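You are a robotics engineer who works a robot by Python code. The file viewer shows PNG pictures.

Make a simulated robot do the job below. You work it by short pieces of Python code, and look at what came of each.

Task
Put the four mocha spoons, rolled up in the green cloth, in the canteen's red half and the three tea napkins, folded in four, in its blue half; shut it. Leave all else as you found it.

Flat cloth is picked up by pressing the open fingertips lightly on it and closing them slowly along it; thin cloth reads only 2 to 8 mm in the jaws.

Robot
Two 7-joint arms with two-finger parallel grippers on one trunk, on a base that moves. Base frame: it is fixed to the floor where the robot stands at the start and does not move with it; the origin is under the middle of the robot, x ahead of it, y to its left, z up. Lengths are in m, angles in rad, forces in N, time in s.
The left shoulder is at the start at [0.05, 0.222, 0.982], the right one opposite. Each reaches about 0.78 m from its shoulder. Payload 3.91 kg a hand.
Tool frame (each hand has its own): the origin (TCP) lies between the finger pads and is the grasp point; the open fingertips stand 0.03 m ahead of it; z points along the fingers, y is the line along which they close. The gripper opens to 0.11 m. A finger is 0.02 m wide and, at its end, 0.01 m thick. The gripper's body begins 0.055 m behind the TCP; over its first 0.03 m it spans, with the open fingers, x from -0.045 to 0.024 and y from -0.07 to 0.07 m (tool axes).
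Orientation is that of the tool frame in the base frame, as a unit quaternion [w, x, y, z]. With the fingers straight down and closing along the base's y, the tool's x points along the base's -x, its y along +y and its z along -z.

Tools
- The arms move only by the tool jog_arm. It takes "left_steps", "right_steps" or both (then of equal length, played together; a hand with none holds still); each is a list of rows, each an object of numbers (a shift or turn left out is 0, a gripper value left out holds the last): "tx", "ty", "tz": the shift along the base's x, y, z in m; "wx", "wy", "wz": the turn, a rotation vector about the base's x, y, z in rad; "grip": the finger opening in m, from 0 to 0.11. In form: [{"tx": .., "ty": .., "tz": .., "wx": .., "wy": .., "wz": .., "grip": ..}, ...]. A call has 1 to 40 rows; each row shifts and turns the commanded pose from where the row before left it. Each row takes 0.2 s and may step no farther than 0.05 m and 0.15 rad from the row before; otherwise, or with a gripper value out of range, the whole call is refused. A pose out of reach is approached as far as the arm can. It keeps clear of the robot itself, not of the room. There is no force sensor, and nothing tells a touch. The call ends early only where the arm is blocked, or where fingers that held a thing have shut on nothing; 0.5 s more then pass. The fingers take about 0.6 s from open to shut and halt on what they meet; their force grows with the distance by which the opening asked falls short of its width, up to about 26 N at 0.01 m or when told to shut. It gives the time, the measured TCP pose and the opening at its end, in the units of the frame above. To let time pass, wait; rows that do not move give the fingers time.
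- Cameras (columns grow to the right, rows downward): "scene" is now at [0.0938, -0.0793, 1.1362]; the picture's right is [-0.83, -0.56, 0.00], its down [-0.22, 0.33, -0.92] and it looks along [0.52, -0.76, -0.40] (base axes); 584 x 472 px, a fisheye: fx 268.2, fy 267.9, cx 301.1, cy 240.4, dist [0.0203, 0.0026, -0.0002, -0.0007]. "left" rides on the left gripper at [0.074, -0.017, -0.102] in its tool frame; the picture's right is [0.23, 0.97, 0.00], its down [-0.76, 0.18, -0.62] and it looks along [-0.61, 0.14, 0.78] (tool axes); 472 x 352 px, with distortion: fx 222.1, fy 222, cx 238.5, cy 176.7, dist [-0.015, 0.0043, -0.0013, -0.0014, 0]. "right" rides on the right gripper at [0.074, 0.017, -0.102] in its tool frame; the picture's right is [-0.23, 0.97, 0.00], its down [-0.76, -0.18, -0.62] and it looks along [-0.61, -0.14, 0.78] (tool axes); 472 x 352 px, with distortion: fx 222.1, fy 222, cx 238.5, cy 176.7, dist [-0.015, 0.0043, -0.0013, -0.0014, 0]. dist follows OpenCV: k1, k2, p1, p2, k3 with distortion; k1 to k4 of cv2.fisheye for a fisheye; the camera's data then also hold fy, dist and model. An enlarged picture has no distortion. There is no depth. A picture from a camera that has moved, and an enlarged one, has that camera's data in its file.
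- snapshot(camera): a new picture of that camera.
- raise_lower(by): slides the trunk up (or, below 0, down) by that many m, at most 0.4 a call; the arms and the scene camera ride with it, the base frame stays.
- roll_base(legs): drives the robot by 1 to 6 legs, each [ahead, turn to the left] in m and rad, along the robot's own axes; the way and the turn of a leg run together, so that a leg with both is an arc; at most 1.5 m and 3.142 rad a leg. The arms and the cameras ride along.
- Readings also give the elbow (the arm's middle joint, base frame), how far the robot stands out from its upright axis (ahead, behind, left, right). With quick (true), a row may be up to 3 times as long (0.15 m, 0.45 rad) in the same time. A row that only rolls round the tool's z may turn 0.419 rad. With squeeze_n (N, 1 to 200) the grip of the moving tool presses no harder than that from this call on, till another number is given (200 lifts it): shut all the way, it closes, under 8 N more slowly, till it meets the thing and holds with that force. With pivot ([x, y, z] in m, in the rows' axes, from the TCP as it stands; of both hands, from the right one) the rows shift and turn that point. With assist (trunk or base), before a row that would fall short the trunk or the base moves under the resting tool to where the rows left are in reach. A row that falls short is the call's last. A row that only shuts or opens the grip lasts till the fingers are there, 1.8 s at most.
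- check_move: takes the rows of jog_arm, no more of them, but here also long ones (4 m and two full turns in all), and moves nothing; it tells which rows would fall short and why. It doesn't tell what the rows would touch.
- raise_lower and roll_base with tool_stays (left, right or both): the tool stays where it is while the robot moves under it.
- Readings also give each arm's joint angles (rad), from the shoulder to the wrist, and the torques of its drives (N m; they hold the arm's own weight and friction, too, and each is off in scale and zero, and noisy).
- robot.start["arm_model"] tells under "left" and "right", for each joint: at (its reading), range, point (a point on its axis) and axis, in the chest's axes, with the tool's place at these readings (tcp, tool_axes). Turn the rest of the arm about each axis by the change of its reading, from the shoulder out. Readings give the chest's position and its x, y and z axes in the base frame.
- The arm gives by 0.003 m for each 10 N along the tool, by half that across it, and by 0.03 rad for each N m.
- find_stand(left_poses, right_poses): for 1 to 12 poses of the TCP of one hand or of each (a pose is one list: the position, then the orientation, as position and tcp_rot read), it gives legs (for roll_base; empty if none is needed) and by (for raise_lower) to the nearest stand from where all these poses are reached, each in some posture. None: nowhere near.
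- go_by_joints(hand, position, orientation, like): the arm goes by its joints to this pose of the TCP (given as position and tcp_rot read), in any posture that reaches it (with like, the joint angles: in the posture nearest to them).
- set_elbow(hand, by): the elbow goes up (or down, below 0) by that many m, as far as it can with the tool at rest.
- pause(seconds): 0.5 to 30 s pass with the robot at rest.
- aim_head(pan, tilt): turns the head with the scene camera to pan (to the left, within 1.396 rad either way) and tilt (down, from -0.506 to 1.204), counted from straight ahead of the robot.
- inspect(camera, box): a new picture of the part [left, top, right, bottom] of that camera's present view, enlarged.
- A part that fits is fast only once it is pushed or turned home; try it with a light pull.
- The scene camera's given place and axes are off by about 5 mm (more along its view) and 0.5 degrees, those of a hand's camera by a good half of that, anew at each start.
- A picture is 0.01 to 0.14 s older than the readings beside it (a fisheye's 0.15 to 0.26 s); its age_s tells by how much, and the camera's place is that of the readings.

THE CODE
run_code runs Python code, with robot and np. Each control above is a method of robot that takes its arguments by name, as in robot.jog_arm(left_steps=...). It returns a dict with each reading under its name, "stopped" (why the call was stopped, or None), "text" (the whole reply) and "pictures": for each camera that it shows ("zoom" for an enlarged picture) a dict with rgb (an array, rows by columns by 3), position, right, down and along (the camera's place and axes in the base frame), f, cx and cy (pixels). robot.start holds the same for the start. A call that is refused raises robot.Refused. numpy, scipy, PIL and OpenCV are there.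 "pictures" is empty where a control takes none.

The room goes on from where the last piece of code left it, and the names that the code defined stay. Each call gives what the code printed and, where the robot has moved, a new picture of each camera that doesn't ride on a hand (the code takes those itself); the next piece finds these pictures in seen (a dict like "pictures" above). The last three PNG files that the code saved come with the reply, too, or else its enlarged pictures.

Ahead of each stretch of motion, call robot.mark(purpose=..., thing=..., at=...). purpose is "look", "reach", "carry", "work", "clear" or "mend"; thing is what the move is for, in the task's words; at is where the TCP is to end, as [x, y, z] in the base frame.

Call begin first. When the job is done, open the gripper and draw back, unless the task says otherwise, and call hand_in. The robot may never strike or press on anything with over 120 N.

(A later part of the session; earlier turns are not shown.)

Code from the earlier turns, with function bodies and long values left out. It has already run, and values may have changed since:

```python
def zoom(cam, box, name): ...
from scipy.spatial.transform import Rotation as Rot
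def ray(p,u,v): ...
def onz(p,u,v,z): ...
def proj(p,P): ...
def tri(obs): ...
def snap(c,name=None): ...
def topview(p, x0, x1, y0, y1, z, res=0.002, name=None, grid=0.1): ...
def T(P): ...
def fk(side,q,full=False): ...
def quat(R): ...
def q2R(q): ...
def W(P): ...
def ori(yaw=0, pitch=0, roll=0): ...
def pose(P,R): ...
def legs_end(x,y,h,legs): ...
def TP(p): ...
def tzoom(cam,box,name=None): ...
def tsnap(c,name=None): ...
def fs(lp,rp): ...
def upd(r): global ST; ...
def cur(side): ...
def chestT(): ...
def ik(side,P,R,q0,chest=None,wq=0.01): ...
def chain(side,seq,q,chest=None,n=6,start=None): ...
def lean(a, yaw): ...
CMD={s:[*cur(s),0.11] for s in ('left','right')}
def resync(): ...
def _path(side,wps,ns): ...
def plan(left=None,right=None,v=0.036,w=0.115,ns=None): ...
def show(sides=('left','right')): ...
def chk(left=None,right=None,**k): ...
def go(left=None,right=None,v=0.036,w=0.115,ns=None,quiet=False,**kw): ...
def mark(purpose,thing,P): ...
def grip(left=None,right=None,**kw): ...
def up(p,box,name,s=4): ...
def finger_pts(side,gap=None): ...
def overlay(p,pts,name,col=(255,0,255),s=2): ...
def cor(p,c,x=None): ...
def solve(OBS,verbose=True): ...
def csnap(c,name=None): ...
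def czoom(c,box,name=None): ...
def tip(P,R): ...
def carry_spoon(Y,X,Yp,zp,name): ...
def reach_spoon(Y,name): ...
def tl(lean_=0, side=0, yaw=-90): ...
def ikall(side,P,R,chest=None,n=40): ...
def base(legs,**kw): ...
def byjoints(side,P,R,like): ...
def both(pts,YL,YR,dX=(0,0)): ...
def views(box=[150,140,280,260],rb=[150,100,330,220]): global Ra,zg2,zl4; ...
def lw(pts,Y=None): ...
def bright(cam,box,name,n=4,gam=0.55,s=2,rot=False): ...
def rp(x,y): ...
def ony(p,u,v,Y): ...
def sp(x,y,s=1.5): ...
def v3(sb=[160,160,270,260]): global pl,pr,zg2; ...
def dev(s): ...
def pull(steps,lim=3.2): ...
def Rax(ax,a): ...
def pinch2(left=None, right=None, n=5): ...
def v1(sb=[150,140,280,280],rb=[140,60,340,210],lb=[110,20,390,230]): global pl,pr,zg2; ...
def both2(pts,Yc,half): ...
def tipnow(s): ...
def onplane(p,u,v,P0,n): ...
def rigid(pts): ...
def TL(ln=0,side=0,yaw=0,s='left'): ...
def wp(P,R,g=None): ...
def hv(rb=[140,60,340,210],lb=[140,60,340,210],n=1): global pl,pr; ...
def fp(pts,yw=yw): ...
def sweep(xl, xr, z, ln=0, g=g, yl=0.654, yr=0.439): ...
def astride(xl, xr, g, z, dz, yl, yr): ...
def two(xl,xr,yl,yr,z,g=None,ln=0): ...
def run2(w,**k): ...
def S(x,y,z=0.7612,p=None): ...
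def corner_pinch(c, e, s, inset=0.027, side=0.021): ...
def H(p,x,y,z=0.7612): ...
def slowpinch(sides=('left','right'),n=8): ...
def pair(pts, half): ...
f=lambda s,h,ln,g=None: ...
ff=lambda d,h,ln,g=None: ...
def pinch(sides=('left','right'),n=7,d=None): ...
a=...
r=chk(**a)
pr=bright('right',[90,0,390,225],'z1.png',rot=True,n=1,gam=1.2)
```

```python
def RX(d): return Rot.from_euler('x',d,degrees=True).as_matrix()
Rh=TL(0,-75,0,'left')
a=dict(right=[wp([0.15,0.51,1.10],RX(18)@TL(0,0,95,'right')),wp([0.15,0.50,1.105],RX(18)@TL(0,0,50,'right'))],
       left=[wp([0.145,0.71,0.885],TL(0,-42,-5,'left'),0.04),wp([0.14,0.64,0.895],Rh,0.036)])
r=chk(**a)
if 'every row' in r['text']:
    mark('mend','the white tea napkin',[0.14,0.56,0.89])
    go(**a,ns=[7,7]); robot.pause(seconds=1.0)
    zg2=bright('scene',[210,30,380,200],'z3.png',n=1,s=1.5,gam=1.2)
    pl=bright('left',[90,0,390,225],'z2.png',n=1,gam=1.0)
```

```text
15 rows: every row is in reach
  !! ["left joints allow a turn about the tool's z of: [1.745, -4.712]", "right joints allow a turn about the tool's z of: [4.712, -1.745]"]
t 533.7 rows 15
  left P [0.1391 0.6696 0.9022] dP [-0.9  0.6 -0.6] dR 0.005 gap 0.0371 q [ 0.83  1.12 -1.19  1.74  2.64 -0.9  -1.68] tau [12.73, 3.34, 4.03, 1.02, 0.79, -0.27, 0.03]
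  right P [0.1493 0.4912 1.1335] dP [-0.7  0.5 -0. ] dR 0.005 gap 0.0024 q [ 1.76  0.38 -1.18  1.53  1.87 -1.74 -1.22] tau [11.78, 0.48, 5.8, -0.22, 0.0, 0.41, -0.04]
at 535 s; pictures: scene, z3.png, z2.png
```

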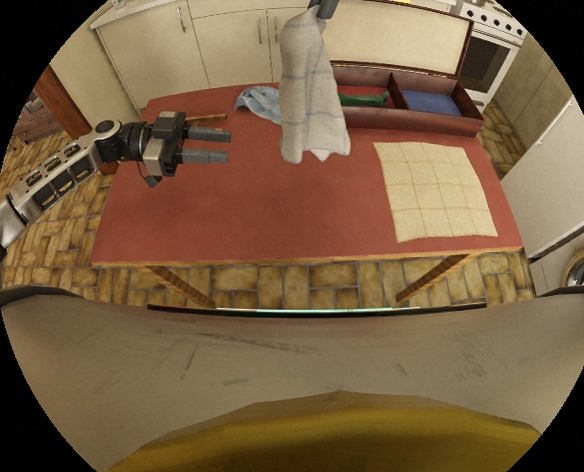

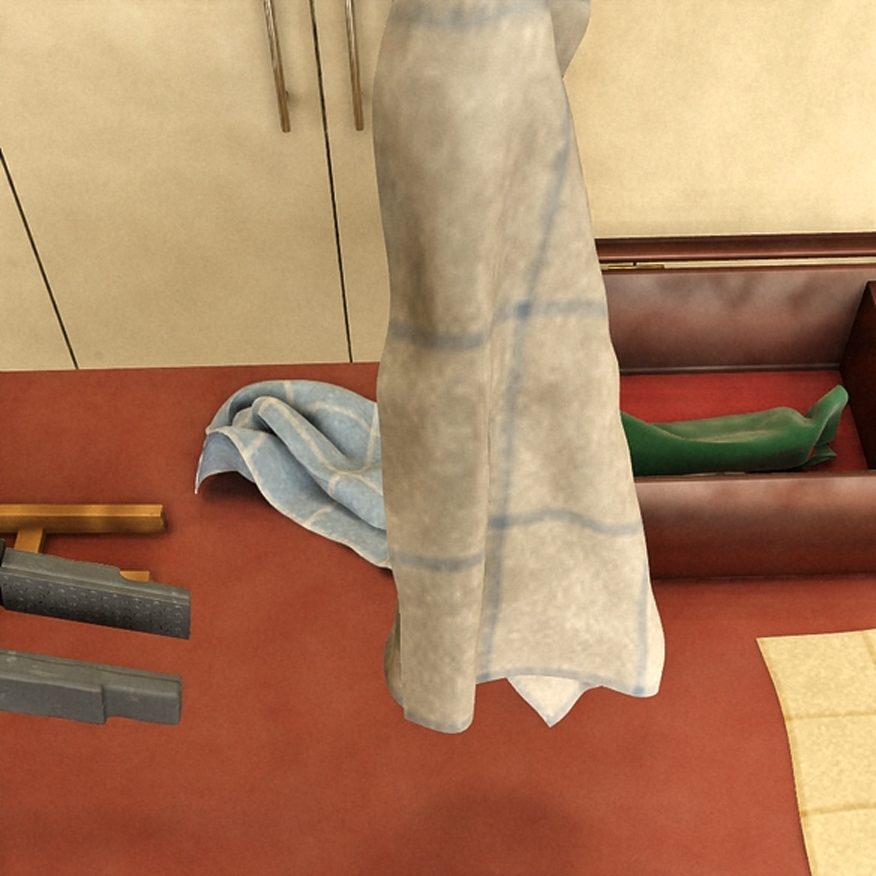

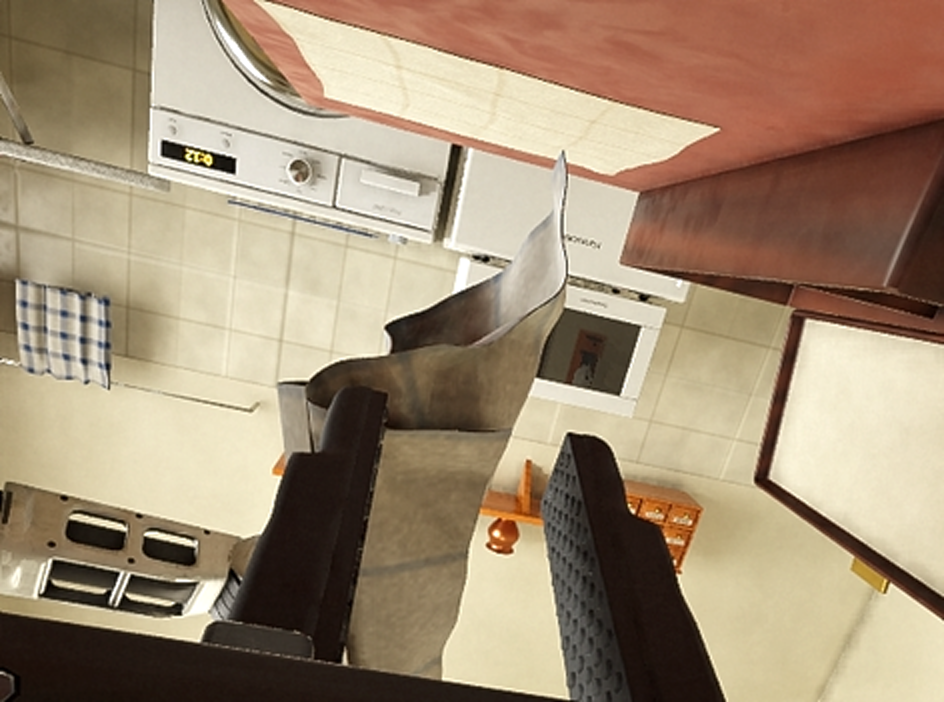

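```python
pl0=pl
print('B',tri([(pl0,278/2-.25,381/2-.25),(zg2,*sp(404,714))]))
pl=bright('left',[150,100,260,182],'z2.png',n=2,gam=0.7,rot=True)
zg2=bright('scene',[265,110,320,170],'z3.png',n=2,s=1.5,gam=1.2)
```

```text
B (array([0.0863, 0.5478, 0.9108]), [0.0039, 0.0039])
at 535 s; pictures: z2.png, z3.png
```

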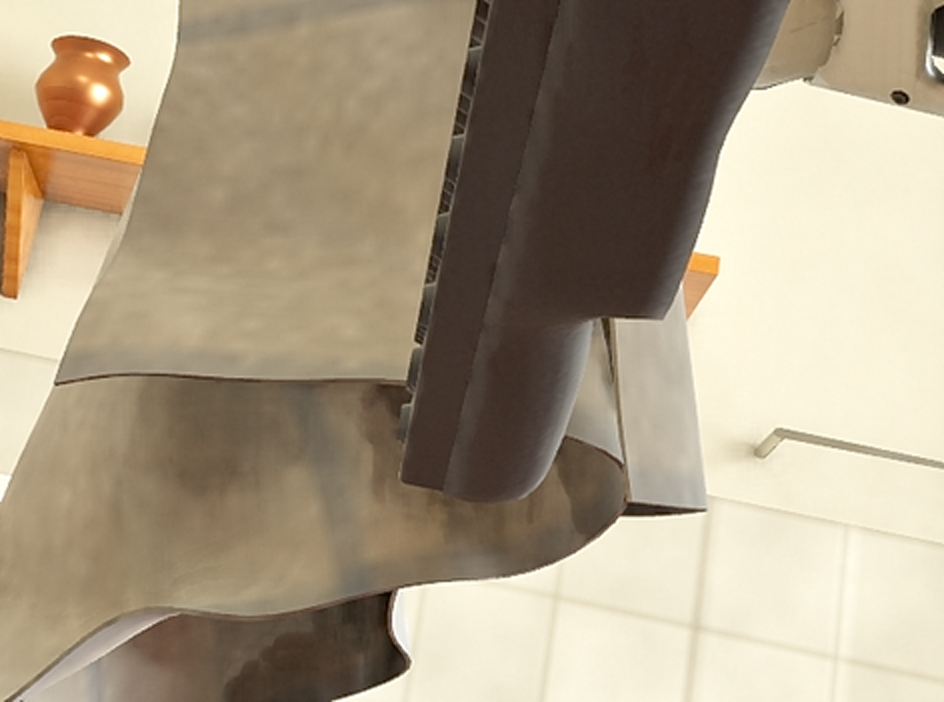

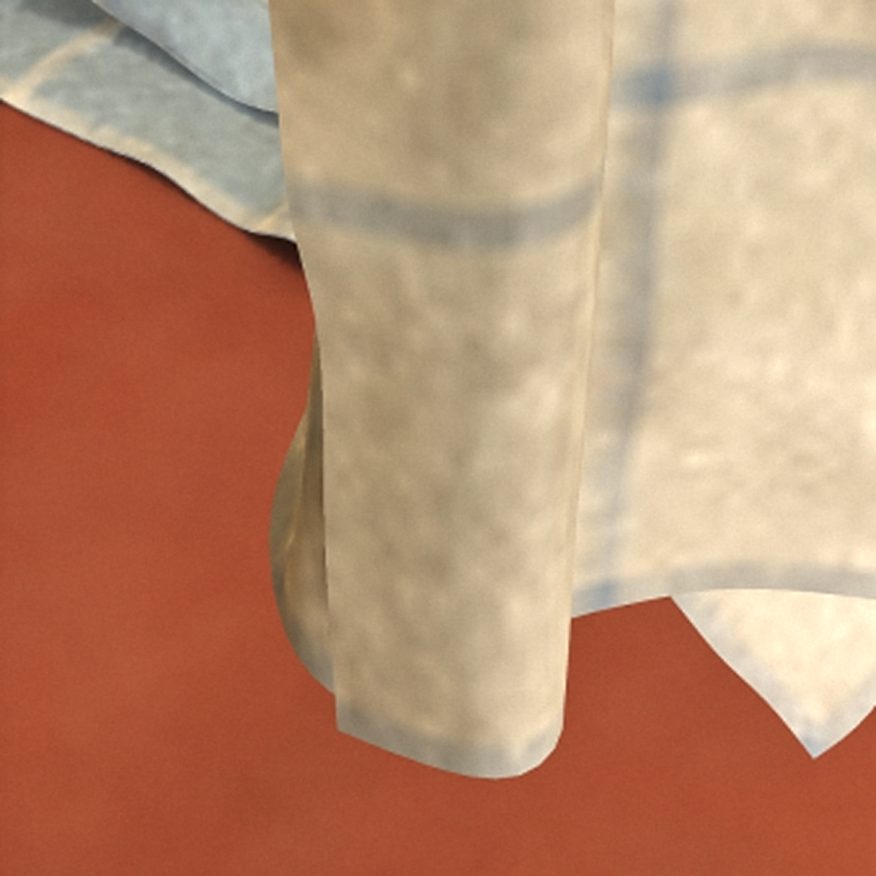

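```python
B=tri([(pl,*rp(626,503)),(zg2,*sp(338,730))]); print('B',B)
for q in [(420,763),(490,778),(545,760),(563,725)]:
    print(q,tri([(pl,*rp(706,511)),(zg2,*sp(*q))]),S(*q,z=B[0][2]))
print('D fold',tri([(pl,*rp(622,465)),(zg2,*sp(333,695))]),'near panel',S(575,615,B[0][2]-0.005))
print(tipnow('right'))
```

```text
B (array([0.0925, 0.5481, 0.9074]), [0.0002, 0.0002])
(420, 763) (array([0.0823, 0.5382, 0.9114]), [0.0009, 0.0009]) [0.0849 0.5383 0.9074]
(490, 778) (array([0.0802, 0.5301, 0.9125]), [0.0001, 0.0001]) [0.0824 0.5301 0.9074]
(545, 760) (array([0.0798, 0.5237, 0.9145]), [0.0008, 0.0008]) [0.0849 0.5235 0.9074]
(563, 725) (array([0.0808, 0.5215, 0.9162]), [0.0026, 0.0026]) [0.0901 0.5212 0.9074]
D fold (array([0.0937, 0.5484, 0.9119]), [0.0001, 0.0001]) near panel [0.1117 0.5191 0.9024]
[0.15  0.5   1.105]
at 535 s; pictures: none, as the robot has not moved
```

```python
c,s_=np.cos(np.radians(-50)),np.sin(np.radians(-50)); rel=np.array([0.081-0.15,0.534-0.5]); bp=np.array([0.15,0.5])+np.array([[c,-s_],[s_,c]])@rel; print(bp)
Rh=TL(0,-85,40,'left'); dz=Rh[:,2]
a=dict(right=[wp([0.15,0.50,1.105],RX(18)@TL(0,0,0,'right'))],left=[wp(np.r_[bp,0.932]-dz*0.045,Rh,0.042)])
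r=chk(**a)
if 'every row' in r['text']:
    go(**a,ns=[10]); robot.pause(seconds=1.0)
    zg2=bright('scene',[215,95,315,185],'z3.png',n=1,s=1.5,gam=1.2)
    pl=bright('left',[130,40,350,205],'z2.png',n=1,gam=0.7,rot=True)
```

```text
[0.1317 0.5747]
9 rows: every row is in reach
  !! ["left joints allow a turn about the tool's z of: [1.92, -5.061]", "right joints allow a turn about the tool's z of: [3.84, -2.618]"]
t 537.2 rows 10
  left P [0.0828 0.6328 0.9385] dP [-0.9  0.9 -0. ] dR 0.002 gap 0.043 q [-0.04  1.17 -0.61  2.42  2.52  0.16 -1.68] tau [6.71, 4.8, 2.62, 3.45, -0.17, -0.37, 0.12]
  right P [0.1493 0.4912 1.1332] dP [-0.7  0.5 -0.3] dR 0.006 gap 0.0024 q [ 1.83  0.4  -1.27  1.52  1.93 -1.68 -0.36] tau [11.5, 0.04, 6.33, -0.68, 0.05, 0.32, -0.03]
at 539 s; pictures: scene, z3.png, z2.png
```

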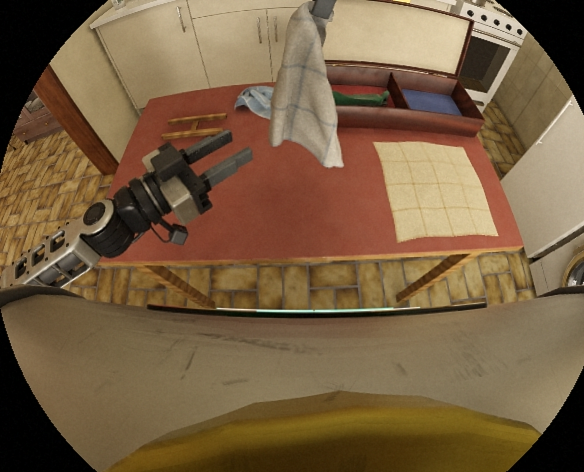

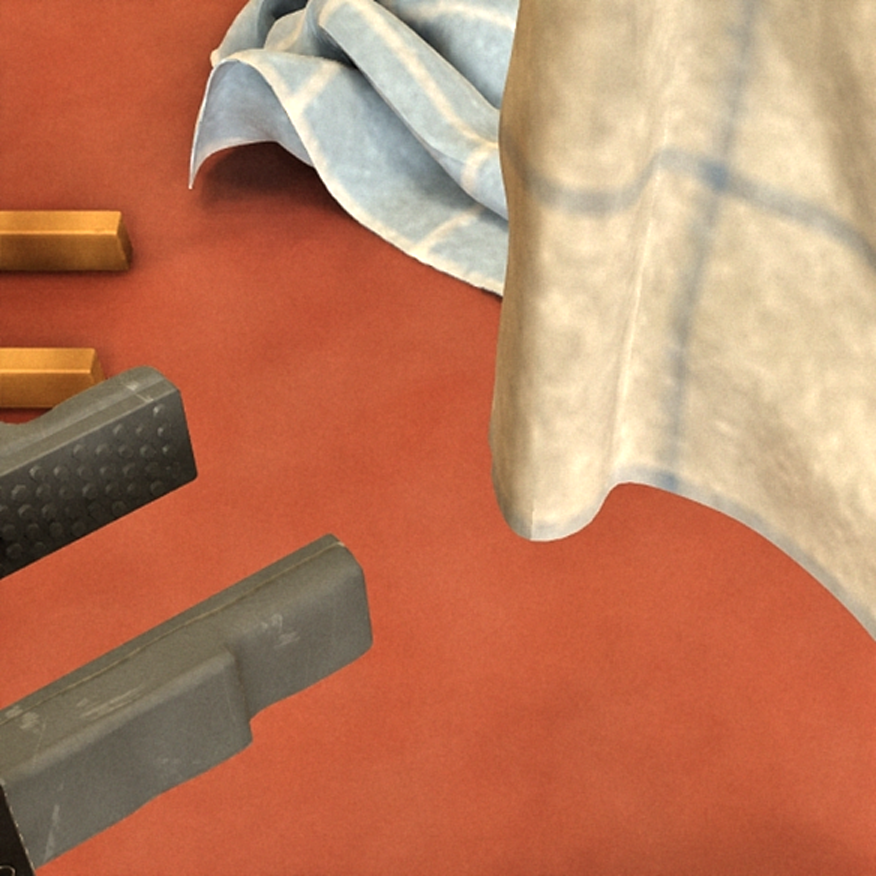

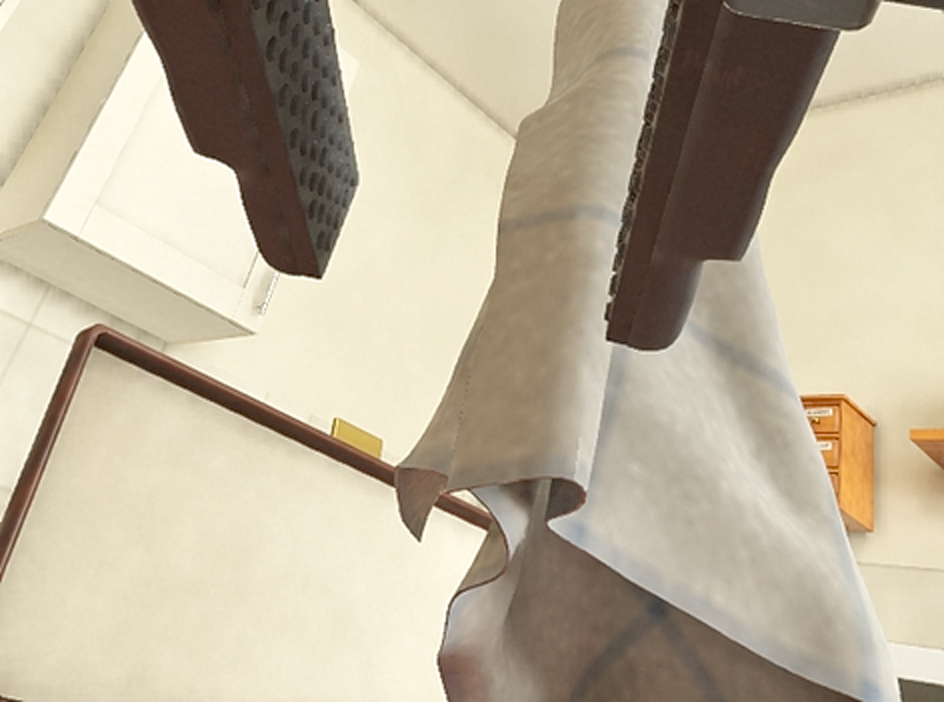

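```python
ap=tri([(pl,*rp(574,479)),(zg2,*sp(533,541))]); va=tri([(pl,*rp(548,522)),(zg2,*sp(620,484))]); print(ap,va)
for nm,q in (('B',(445,492)),('mid',(510,483)),('bulge',(586,497)),('Dfold',(430,469))):
    print(nm,onz(pl,*rp(*q),ap[0][2]))
print('3/4 line on apex',tri([(pl,*rp(590,213)),(zg2,*sp(550,200))]),tipnow('left'))
```

```text
(array([0.1118, 0.5641, 0.9158]), [0.0001, 0.0001]) (array([0.1293, 0.5479, 0.9121]), [0.0001, 0.0001])
B [0.1558 0.5515 0.9158]
mid [0.1303 0.5598 0.9158]
bulge [0.117  0.5529 0.9158]
Dfold [0.1456 0.5671 0.9158]
3/4 line on apex (array([0.1258, 0.5557, 0.9773]), [0.0006, 0.0006]) [0.1029 0.6091 0.9359]
at 539 s; pictures: none, as the robot has not moved
```

```python
def RZ(d): return Rot.from_euler('z',d,degrees=True).as_matrix()
apx=np.array([0.116,0.562,0.936]); ax=np.array([0.15,0.5,0.936]); ax2=ax+[-0.012,0,0]
apx2=ax2+RZ(-28)@(apx-ax); print(apx2)
a=dict(right=[wp([ax2[0],ax2[1],1.105],RZ(-28)@CMD['right'][1])],left=[wp(apx2-dz*0.016,Rh,0.04)])
r=chk(**a)
if 'every row' in r['text']:
    go(**a,ns=[8]); robot.pause(seconds=0.8)
    zg2=bright('scene',[225,105,305,180],'z3.png',n=1,s=1.5,gam=1.2)
    pl=bright('left',[150,50,330,185],'z2.png',n=1,gam=0.7,rot=True)
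```

```text
[0.1371 0.5707 0.936 ]
5 rows: every row is in reach
  !! ["left joints allow a turn about the tool's z of: [1.92, -4.887]", "right joints allow a turn about the tool's z of: [3.316, -3.142]"]
t 540.7 rows 8
  left P [0.1063 0.6063 0.9393] dP [-1.3  0.5 -0.7] dR 0.002 gap 0.0403 q [ 0.37  1.12 -0.98  2.36  2.55  0.27 -1.65] tau [8.73, 3.27, 2.58, 2.84, -0.33, -0.09, 0.09]
  right P [0.1332 0.4919 1.1334] dP [-0.5  0.1 -0.1] dR 0.002 gap 0.0024 q [ 1.9   0.44 -1.32  1.7   1.86 -1.61  0.22] tau [11.56, -0.49, 6.12, -1.66, -0.01, 0.28, 0.03]
at 542 s; pictures: scene, z3.png, z2.png
```

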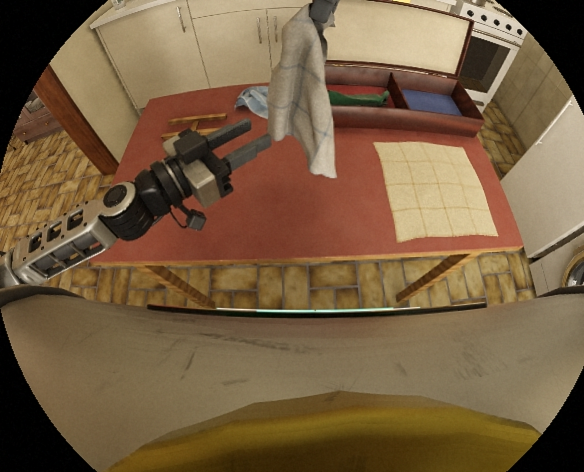

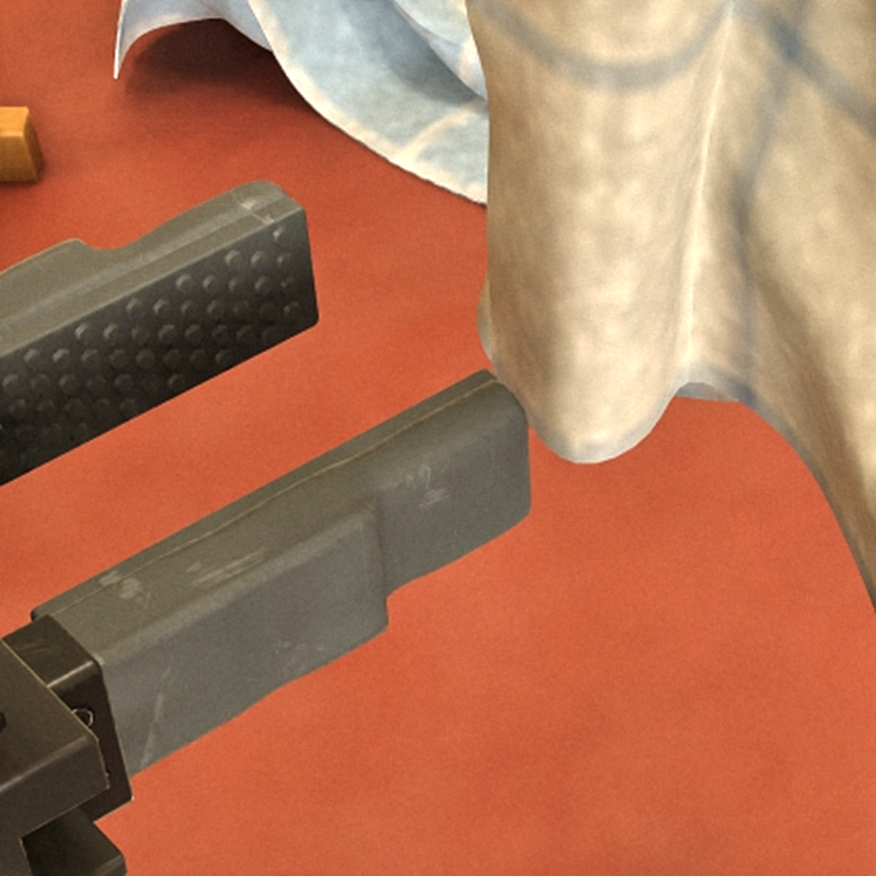

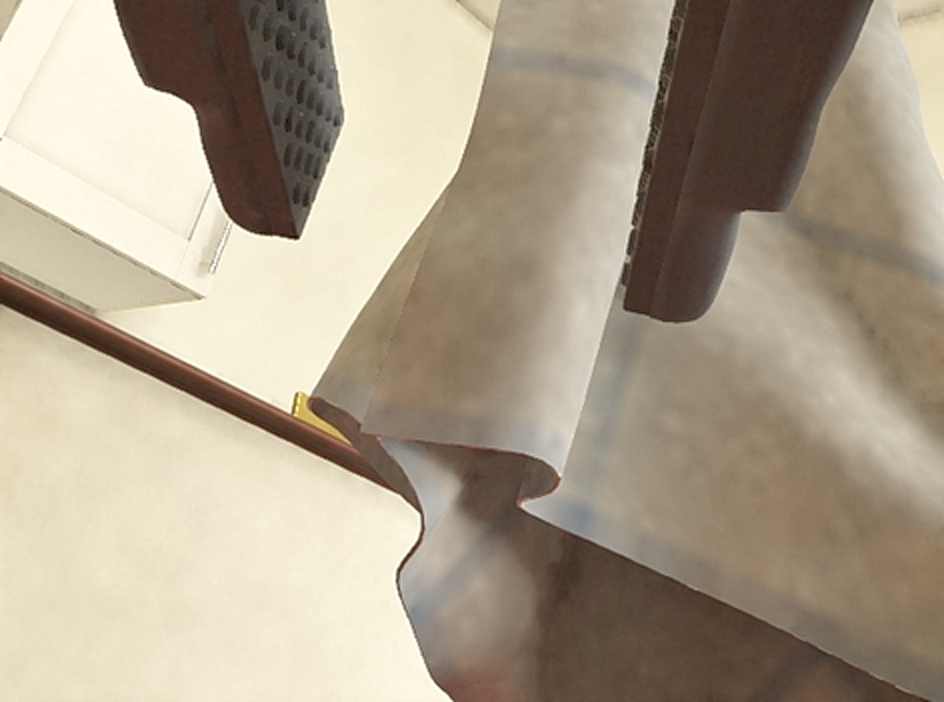

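```python
tp=tipnow('left'); wv=Rh[:,1]*np.sign(Rh[0,1])
def uw(P): d=np.array(P)-tp; return np.round([d@dz,d@wv,P[2]],4)
va=tri([(pl,*rp(521,504)),(zg2,*sp(690,383))]); print('valley',uw(va[0]),va[1])
for ql in [(460,446),(500,451),(535,458),(556,475),(553,491)]:
    best=min([(tri([(pl,*rp(*ql)),(zg2,*sp(*qs))]),qs) for qs in [(495,368),(510,395),(530,430),(545,448),(562,459),(585,463),(608,459),(630,449),(650,428),(668,400)]],key=lambda a:a[0][1][0])
    print(ql,best[1],uw(best[0][0]),best[0][1])
for z in (0.912,0.916): print('B',uw(onz(pl,*rp(361,432),z)),'Dfold',uw(onz(pl,*rp(315,398),z+0.004)))
```

```text
valley [ 0.0438 -0.0125  0.9116] [0.0, 0.0]
(460, 446) (530, 430) [ 0.0189 -0.004   0.9119] [0.0002, 0.0002]
(500, 451) (545, 448) [ 0.018  -0.009   0.9123] [0.0004, 0.0004]
(535, 458) (585, 463) [ 0.0207 -0.0143  0.9125] [0.0006, 0.0006]
(556, 475) (608, 459) [ 0.0239 -0.0168  0.9122] [0.0001, 0.0001]
(553, 491) (630, 449) [ 0.0284 -0.0167  0.9112] [0.0002, 0.0002]
B [0.0248 0.01   0.912 ] Dfold [0.0284 0.0184 0.916 ]
B [0.0417 0.0131 0.916 ] Dfold [0.044 0.022 0.92 ]
at 542 s; pictures: none, as the robot has not moved
```

```python
g1=tp+dz*0.031+wv*(-0.004); g1[2]=0.931
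go(left=[wp(g1-dz*0.014,Rh,0.038),wp(g1,Rh,0.036),wp(g1+dz*0.003-wv*0.002,Rh,0.0)],ns=[2,3,5])
zg2=bright('scene',[225,105,305,180],'z3.png',n=1,s=1.5,gam=1.2)
pl=bright('left',[150,50,330,185],'z2.png',n=1,gam=0.7,rot=True)
```

```text
!! ["left joints allow a turn about the tool's z of: [2.269, -4.887]"]
t 553.6 rows 10
  left P [0.1237 0.5769 0.9327] dP [-1.1  0.9 -0.7] dR 0.002 gap 0.0021 q [ 0.56  1.01 -1.16  2.28  2.59  0.35 -1.69] tau [10.36, 2.59, 3.09, 3.17, -0.33, -0.25, 0.07]
at 554 s; pictures: scene, z3.png, z2.png
```

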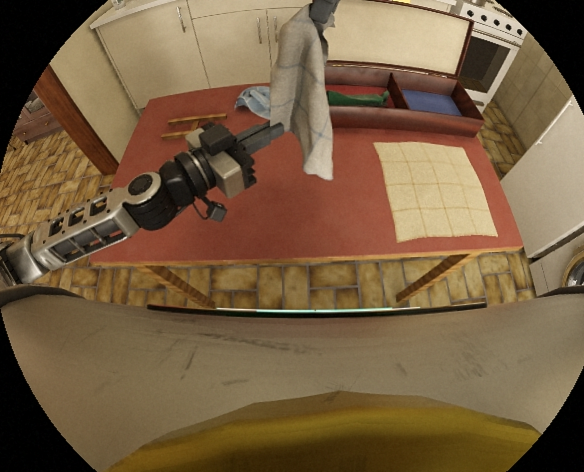

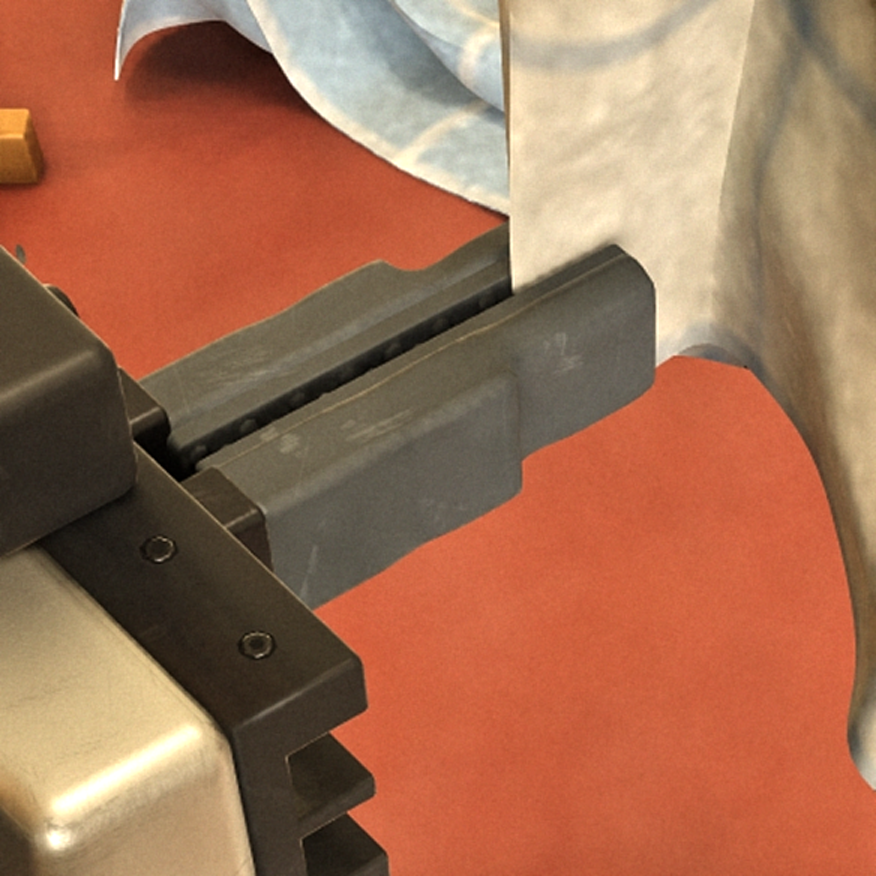

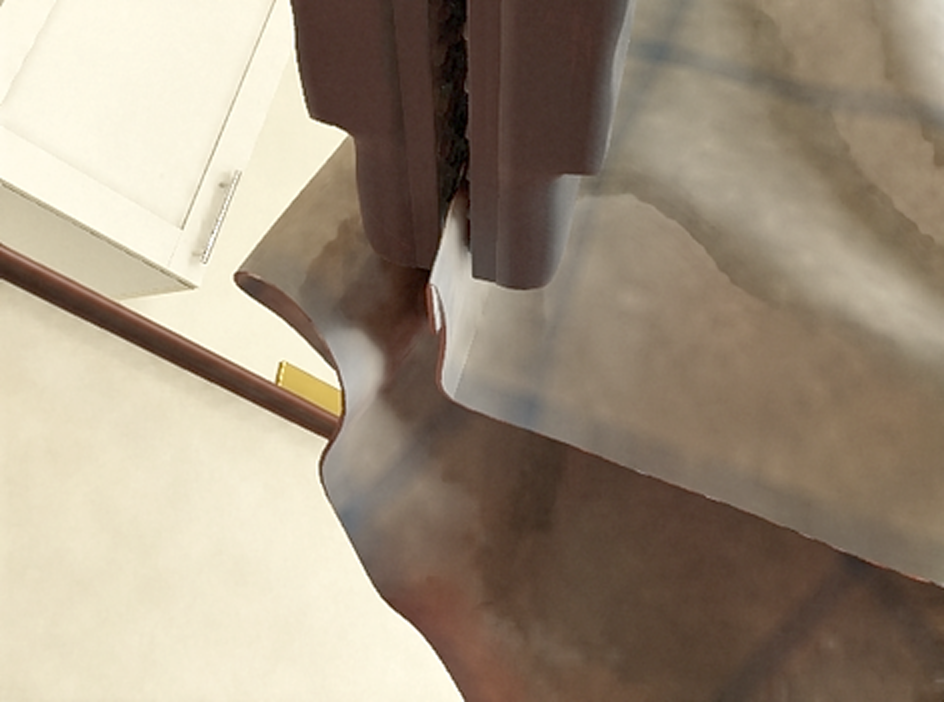

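```python
a=dict(left=[wp([0.15,0.60,0.945],TL(0,-72,12,'left')),wp([0.15,0.635,0.985],TL(0,-38,0,'left')),wp([0.15,0.648,1.015],TL(5,0,0,'left'))],
       right=[wp([0.145,0.49,1.09],RX(15)@TL(0,0,-15,'right')),wp([0.15,0.455,1.05],RX(8)@TL(0,0,-4,'right')),wp([0.15,0.435,1.012],TL(5,0,0,'right'))])
r=chk(**a)
if 'every row' in r['text']:
    go(**a,ns=[5,6,6])
    hv(rb=[60,20,420,290],lb=[60,20,420,290])
    zg2=bright('scene',[190,40,400,250],'z3.png',n=1,s=1.5,gam=1.0)
```

```text
17 rows: every row is in reach
  !! ["left joints allow a turn about the tool's z of: [2.618, -3.665]", "right joints allow a turn about the tool's z of: [3.316, -2.618]"]
t 558.1 rows 17
  left P [0.1471 0.6484 1.0444] dP [-0.3  0.4 -0.5] dR 0.005 gap 0.0021 q [ 2.03  0.67 -1.75  1.86  1.87 -1.55 -0.37] tau [15.73, -1.09, 3.4, -2.02, 0.0, -0.06, -0.07]
  right P [0.1467 0.4358 1.0412] dP [-0.7  0.8 -0.7] dR 0.002 gap 0.0024 q [ 1.78  0.49 -1.45  1.75  1.71 -1.72 -0.33] tau [11.72, -0.4, 6.4, -0.88, -0.07, 0.01, 0.0]
at 559 s; pictures: scene, z1.png, z2.png, z3.png
```

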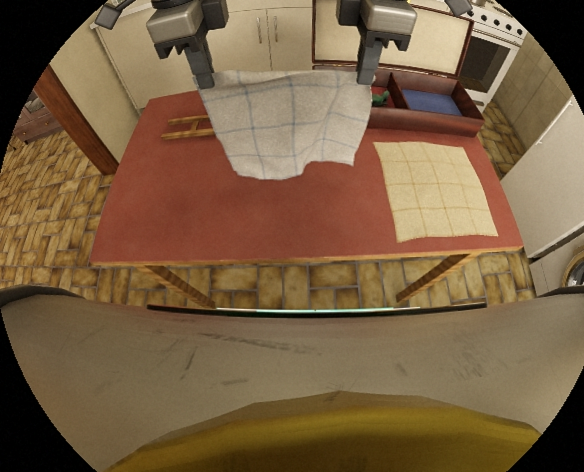

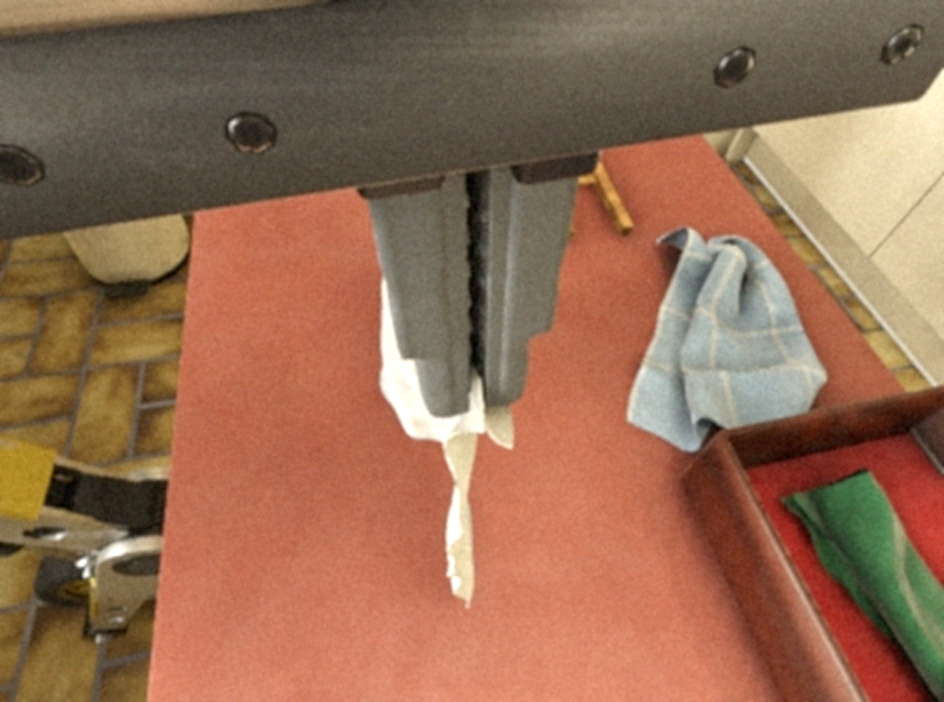

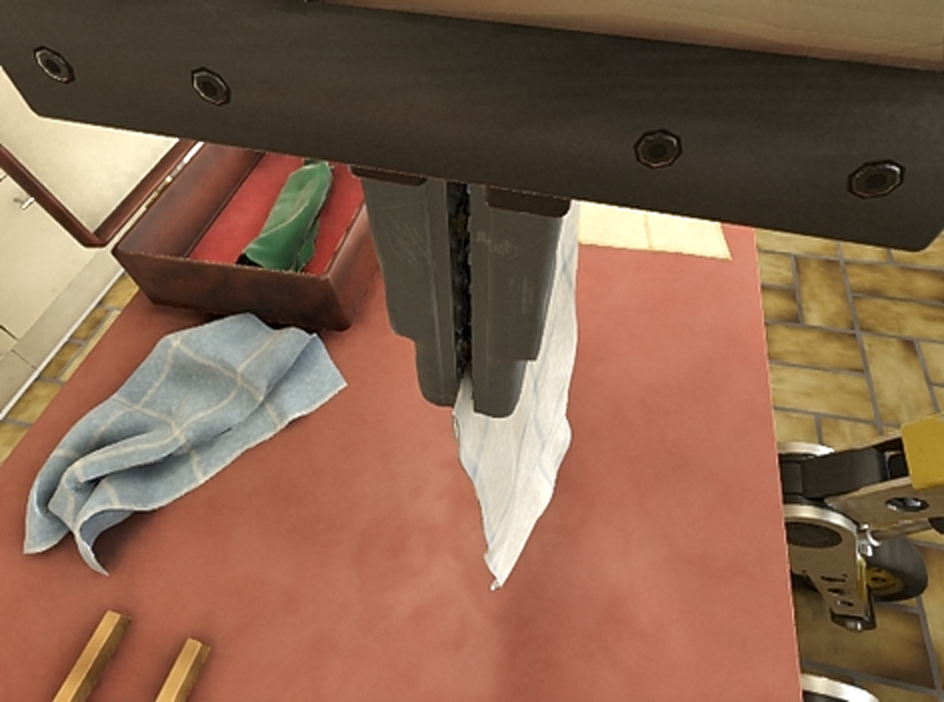

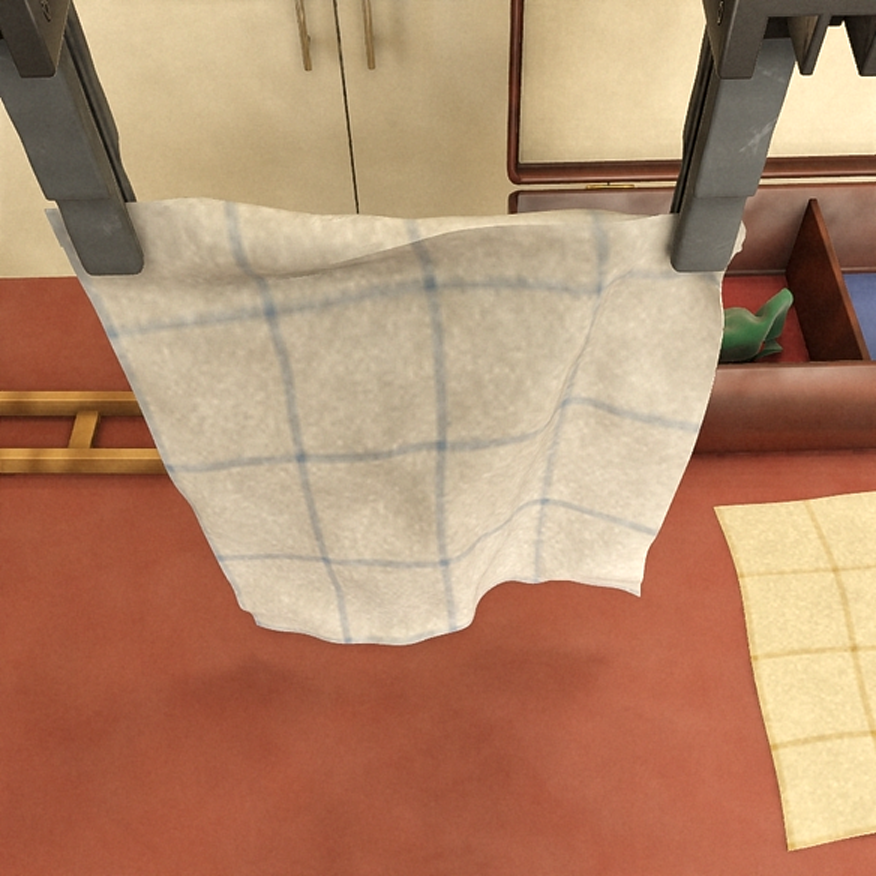

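```python
nx=np.array([1.,0,0])
for nm,a_,b_ in (('q',(115,332),(722,275)),('c',(168,468),(700,432)),('b',(258,626),(640,596)),('top',(47,210),(745,232))):
    print(nm,np.round(onplane(zg2,*sp(*a_),[0.148,0,0],nx),3),np.round(onplane(zg2,*sp(*b_),[0.148,0,0],nx),3))
print('bottom',tri([(pl,*rp(494,588)),(zg2,*sp(258,626))]),tri([(pr,*rp(468,606)),(zg2,*sp(640,596))]))
def pair2(pts,half,off):
    # as pair, but the left hand is shifted by off=(along X', up)
    a=pair(pts,half); wl=[]
    for (P,R,g),p,o in zip(a['left'],pts,off):
        ph=np.radians(p[3]); wl.append((P+np.array([np.cos(ph)*o[0],np.sin(ph)*o[0],o[1]]),R,g))
    a['left']=wl; return a
Y0=0.482
f=lambda s,h,ln,g=None:(0.148,Y0+s,0.762+h,-90,ln,0,g)
pts=[(0.149,0.48,1.005,-45,3,0),f(-0.045,0.234,0),f(-0.015,0.219,0),f(0.025,0.207,0),f(0.065,0.18,0),f(0.152,0.088,0)]
r=chk(**pair2(pts,0.109,[(0,0.008)]*6))
```

```text
q [0.148 0.659 0.987] [0.148 0.424 1.003]
c [0.148 0.659 0.92 ] [0.148 0.415 0.933]
b [0.148 0.643 0.805] [0.148 0.422 0.823]
top [0.148 0.666 1.031] [0.148 0.42  1.019]
bottom (array([0.1587, 0.6483, 0.7906]), [0.0011, 0.0011]) (array([0.1589, 0.4193, 0.81  ]), [0.0005, 0.0005])
24 rows: every row is in reach
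at 559 s; pictures: scene
```

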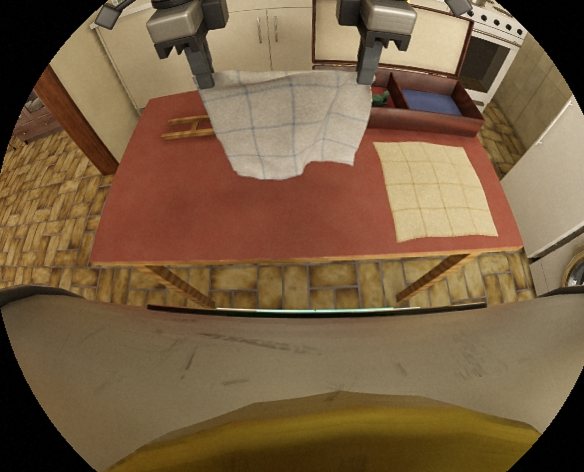

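```python
pts=[(0.149,0.48,0.99,-45,3,0),f(-0.045,0.212,0),f(-0.015,0.198,0),f(0.025,0.186,0),f(0.065,0.160,0),f(0.152,0.072,0)]
a=pair2(pts,0.1085,[(0,0.015)]+[(0,0.019)]*5)
r=chk(**a)
if 'every row' in r['text']:
    mark('work','the white tea napkin',[0.148,0.54,0.80])
    go(**a,ns=[8,8,3,4,3,6])
    hv(rb=[60,20,420,290],lb=[60,20,420,290])
    zg2=bright('scene',[190,110,370,280],'z3.png',n=1,s=1.5,gam=1.0)
```

```text
24 rows: every row is in reach
  !! ["left joints allow a turn about the tool's z of: [0.698, -5.236]", "right joints allow a turn about the tool's z of: [1.222, -4.712]"]
t 566.2 rows 32
  left P [0.2549 0.6349 0.8822] dP [-1.6  0.9 -0.8] dR 0.004 gap 0.0021 q [ 1.6   0.44 -1.78  1.31  1.65 -1.39 -2.24] tau [21.98, -0.01, 3.53, -1.62, -0.3, 0.25, 0.0]
  right P [0.0387 0.6345 0.8642] dP [-0.8  0.5  0.2] dR 0.009 gap 0.0024 q [ 1.57 -0.14 -1.78  1.61  1.57 -1.36  1.7 ] tau [9.72, -0.44, 6.34, 0.6, 0.32, 0.23, -0.05]
at 566 s; pictures: scene, z1.png, z2.png, z3.png
```

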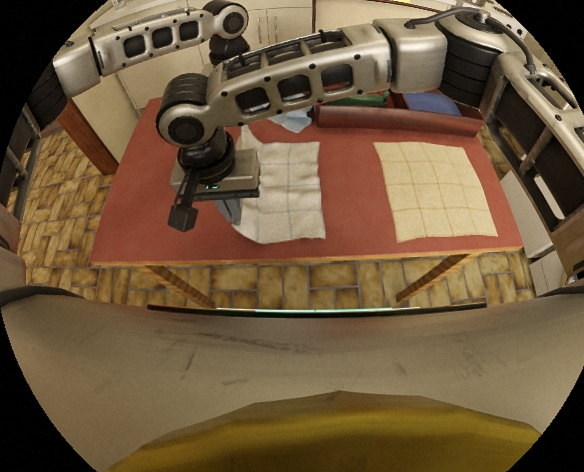

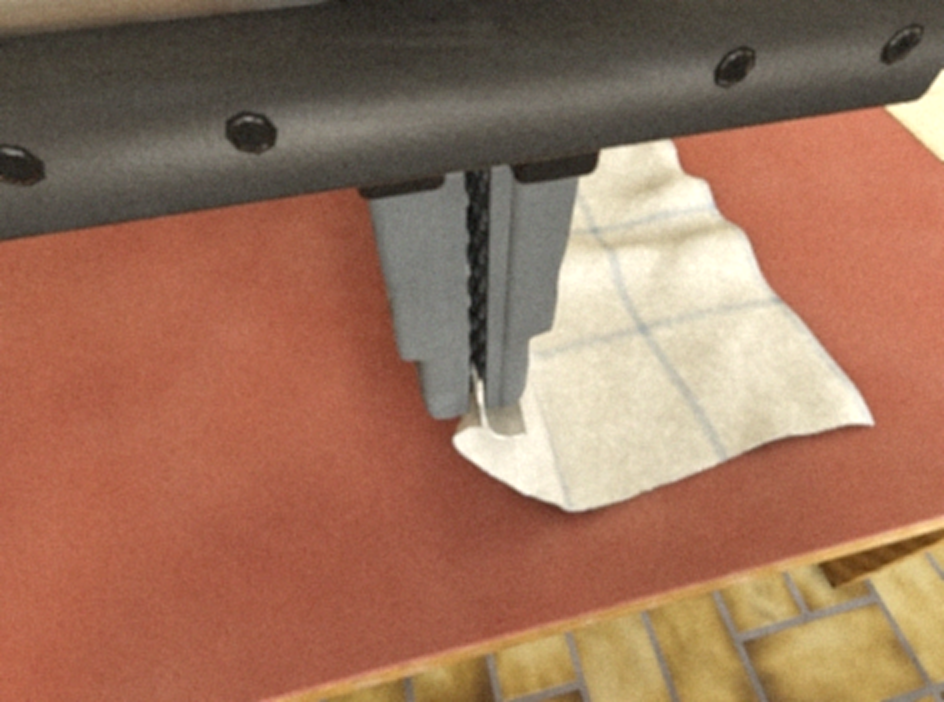

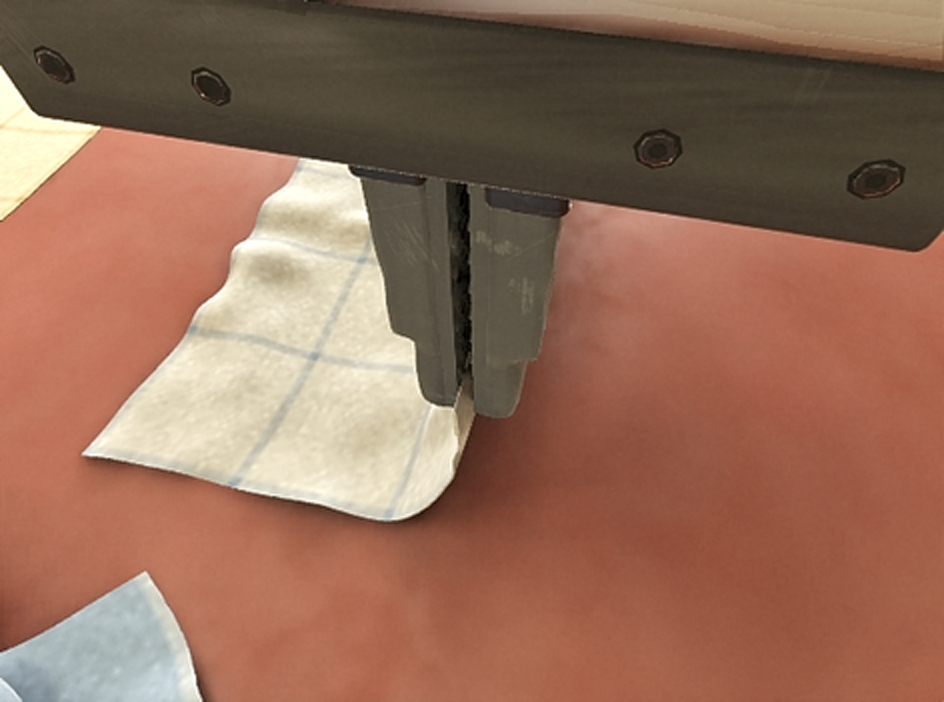

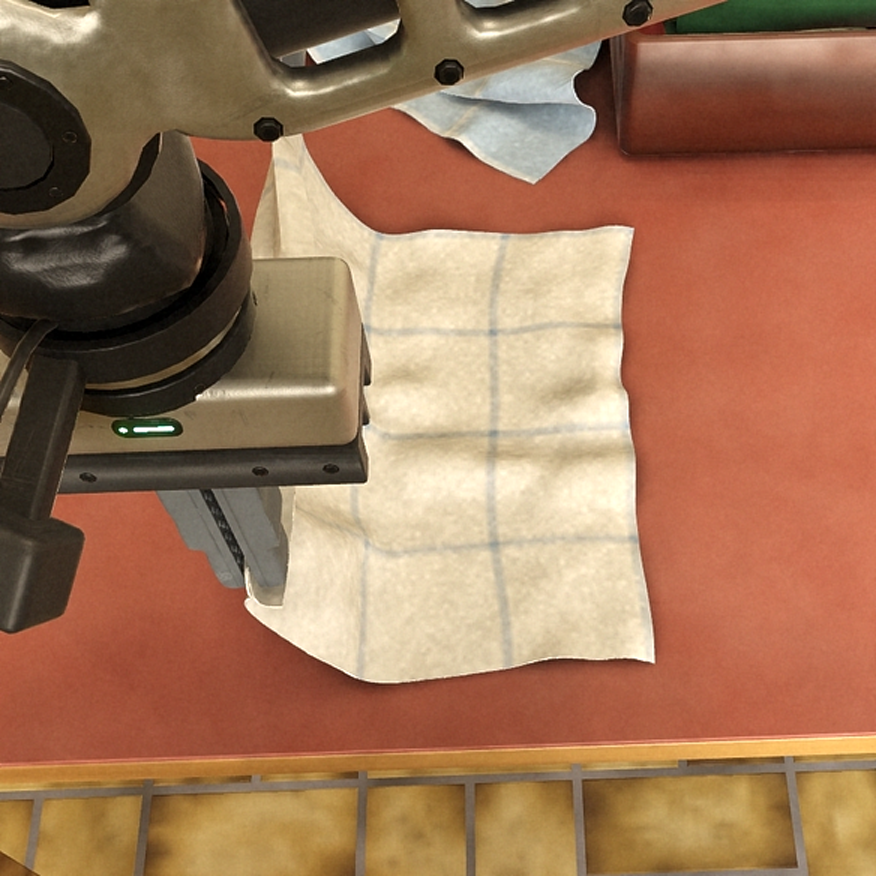

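```python
print('near corner',tri([(pr,*rp(873,425)),(zg2,*sp(655,663))]),'far corner',tri([(pl,*rp(83,456)),(zg2,*sp(634,227))]),'mid hem',S(631,428,0.763))
print('centre ends',tri([(pr,*rp(570,510)),(zg2,*sp(360,679))]),tri([(pl,*rp(390,518)),(zg2,*sp(377,234))]),'mid',S(367,436,0.765))
print('right tail corner',tri([(pr,*rp(525,433)),(zg2,*sp(283,605))]),tipnow('right'))
pr=bright('right',[195,100,275,160],'z1.png',rot=True,n=3,gam=1.3)
```

```text
near corner (array([0.0266, 0.4789, 0.7606]), [0.0001, 0.0001]) far corner (array([0.275 , 0.4733, 0.7605]), [0.0004, 0.0004]) mid hem [0.1455 0.4823 0.763 ]
centre ends (array([0.02  , 0.6047, 0.7675]), [0.0, 0.0]) (array([0.2709, 0.6049, 0.7649]), [0.0007, 0.0007]) mid [0.1436 0.6064 0.765 ]
right tail corner (array([0.0234, 0.6241, 0.83  ]), [0.0001, 0.0001]) [0.0395 0.634  0.834 ]
at 566 s; pictures: z1.png
```

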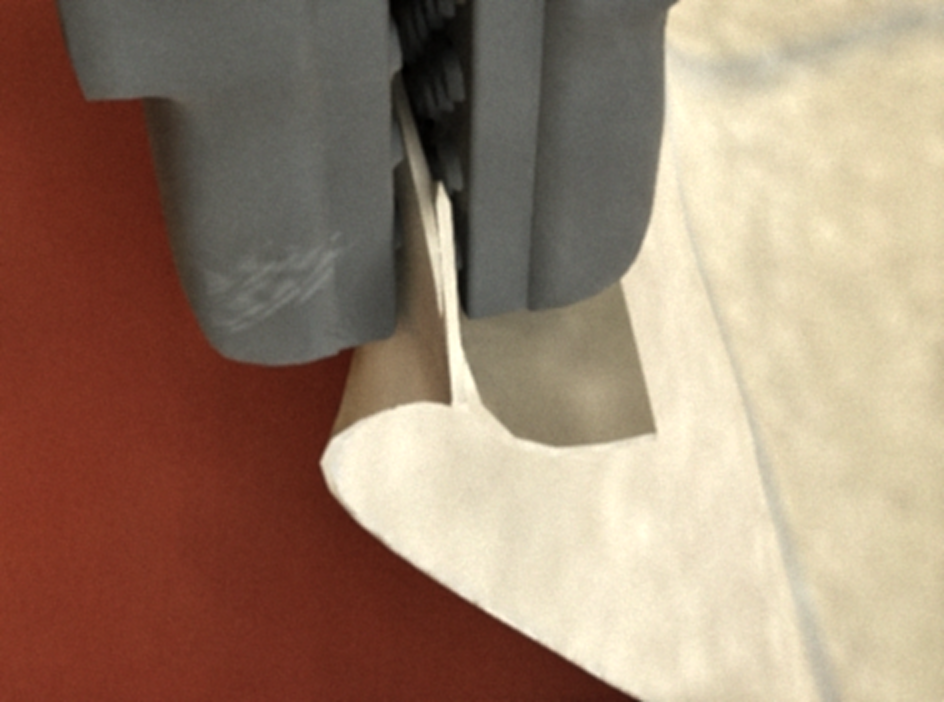

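```python
Yf=0.610
def fa(dl,hl,dr,hr,ln,g=None,xl=0.256,xr=0.044):
    return wp([xl,Yf-dl,0.762+hl],TL(ln,0,-90,'left'),g),wp([xr,Yf-dr,0.762+hr],TL(ln,0,-90,'right'),g)
w=[fa(-0.005,0.084,-0.005,0.063,0,xr=0.041),fa(0.016,0.071,0.013,0.051,0,xr=0.042),fa(0.055,0.037,0.040,0.028,0),fa(0.086,0.009,0.061,0.009,0)]
run2(w,ns=[2,2,3,4])
hv(rb=[90,30,390,255],lb=[90,30,390,255])
zg2=bright('scene',[220,110,390,280],'z3.png',n=1,s=1.5,gam=1.0)
```

```text
!! ["left joints allow a turn about the tool's z of: [0.698, -5.236]", "right joints allow a turn about the tool's z of: [1.745, -4.712]"]
t 568.8 rows 11
  left P [0.2555 0.5246 0.8007] dP [-0.5  0.6 -0.3] dR 0.004 gap 0.0021 q [ 1.43  0.06 -1.82  0.95  1.61 -1.28 -2.2 ] tau [21.4, -0.63, 3.13, -0.77, 0.01, -0.08, 0.03]
  right P [0.0433 0.5496 0.8005] dP [-0.7  0.6 -0.5] dR 0.008 gap 0.0024 q [ 1.5   0.11 -1.93  1.81  1.41 -1.23  1.7 ] tau [10.54, -0.35, 5.99, 0.92, 0.06, 0.03, 0.01]
at 569 s; pictures: scene, z1.png, z2.png, z3.png
```

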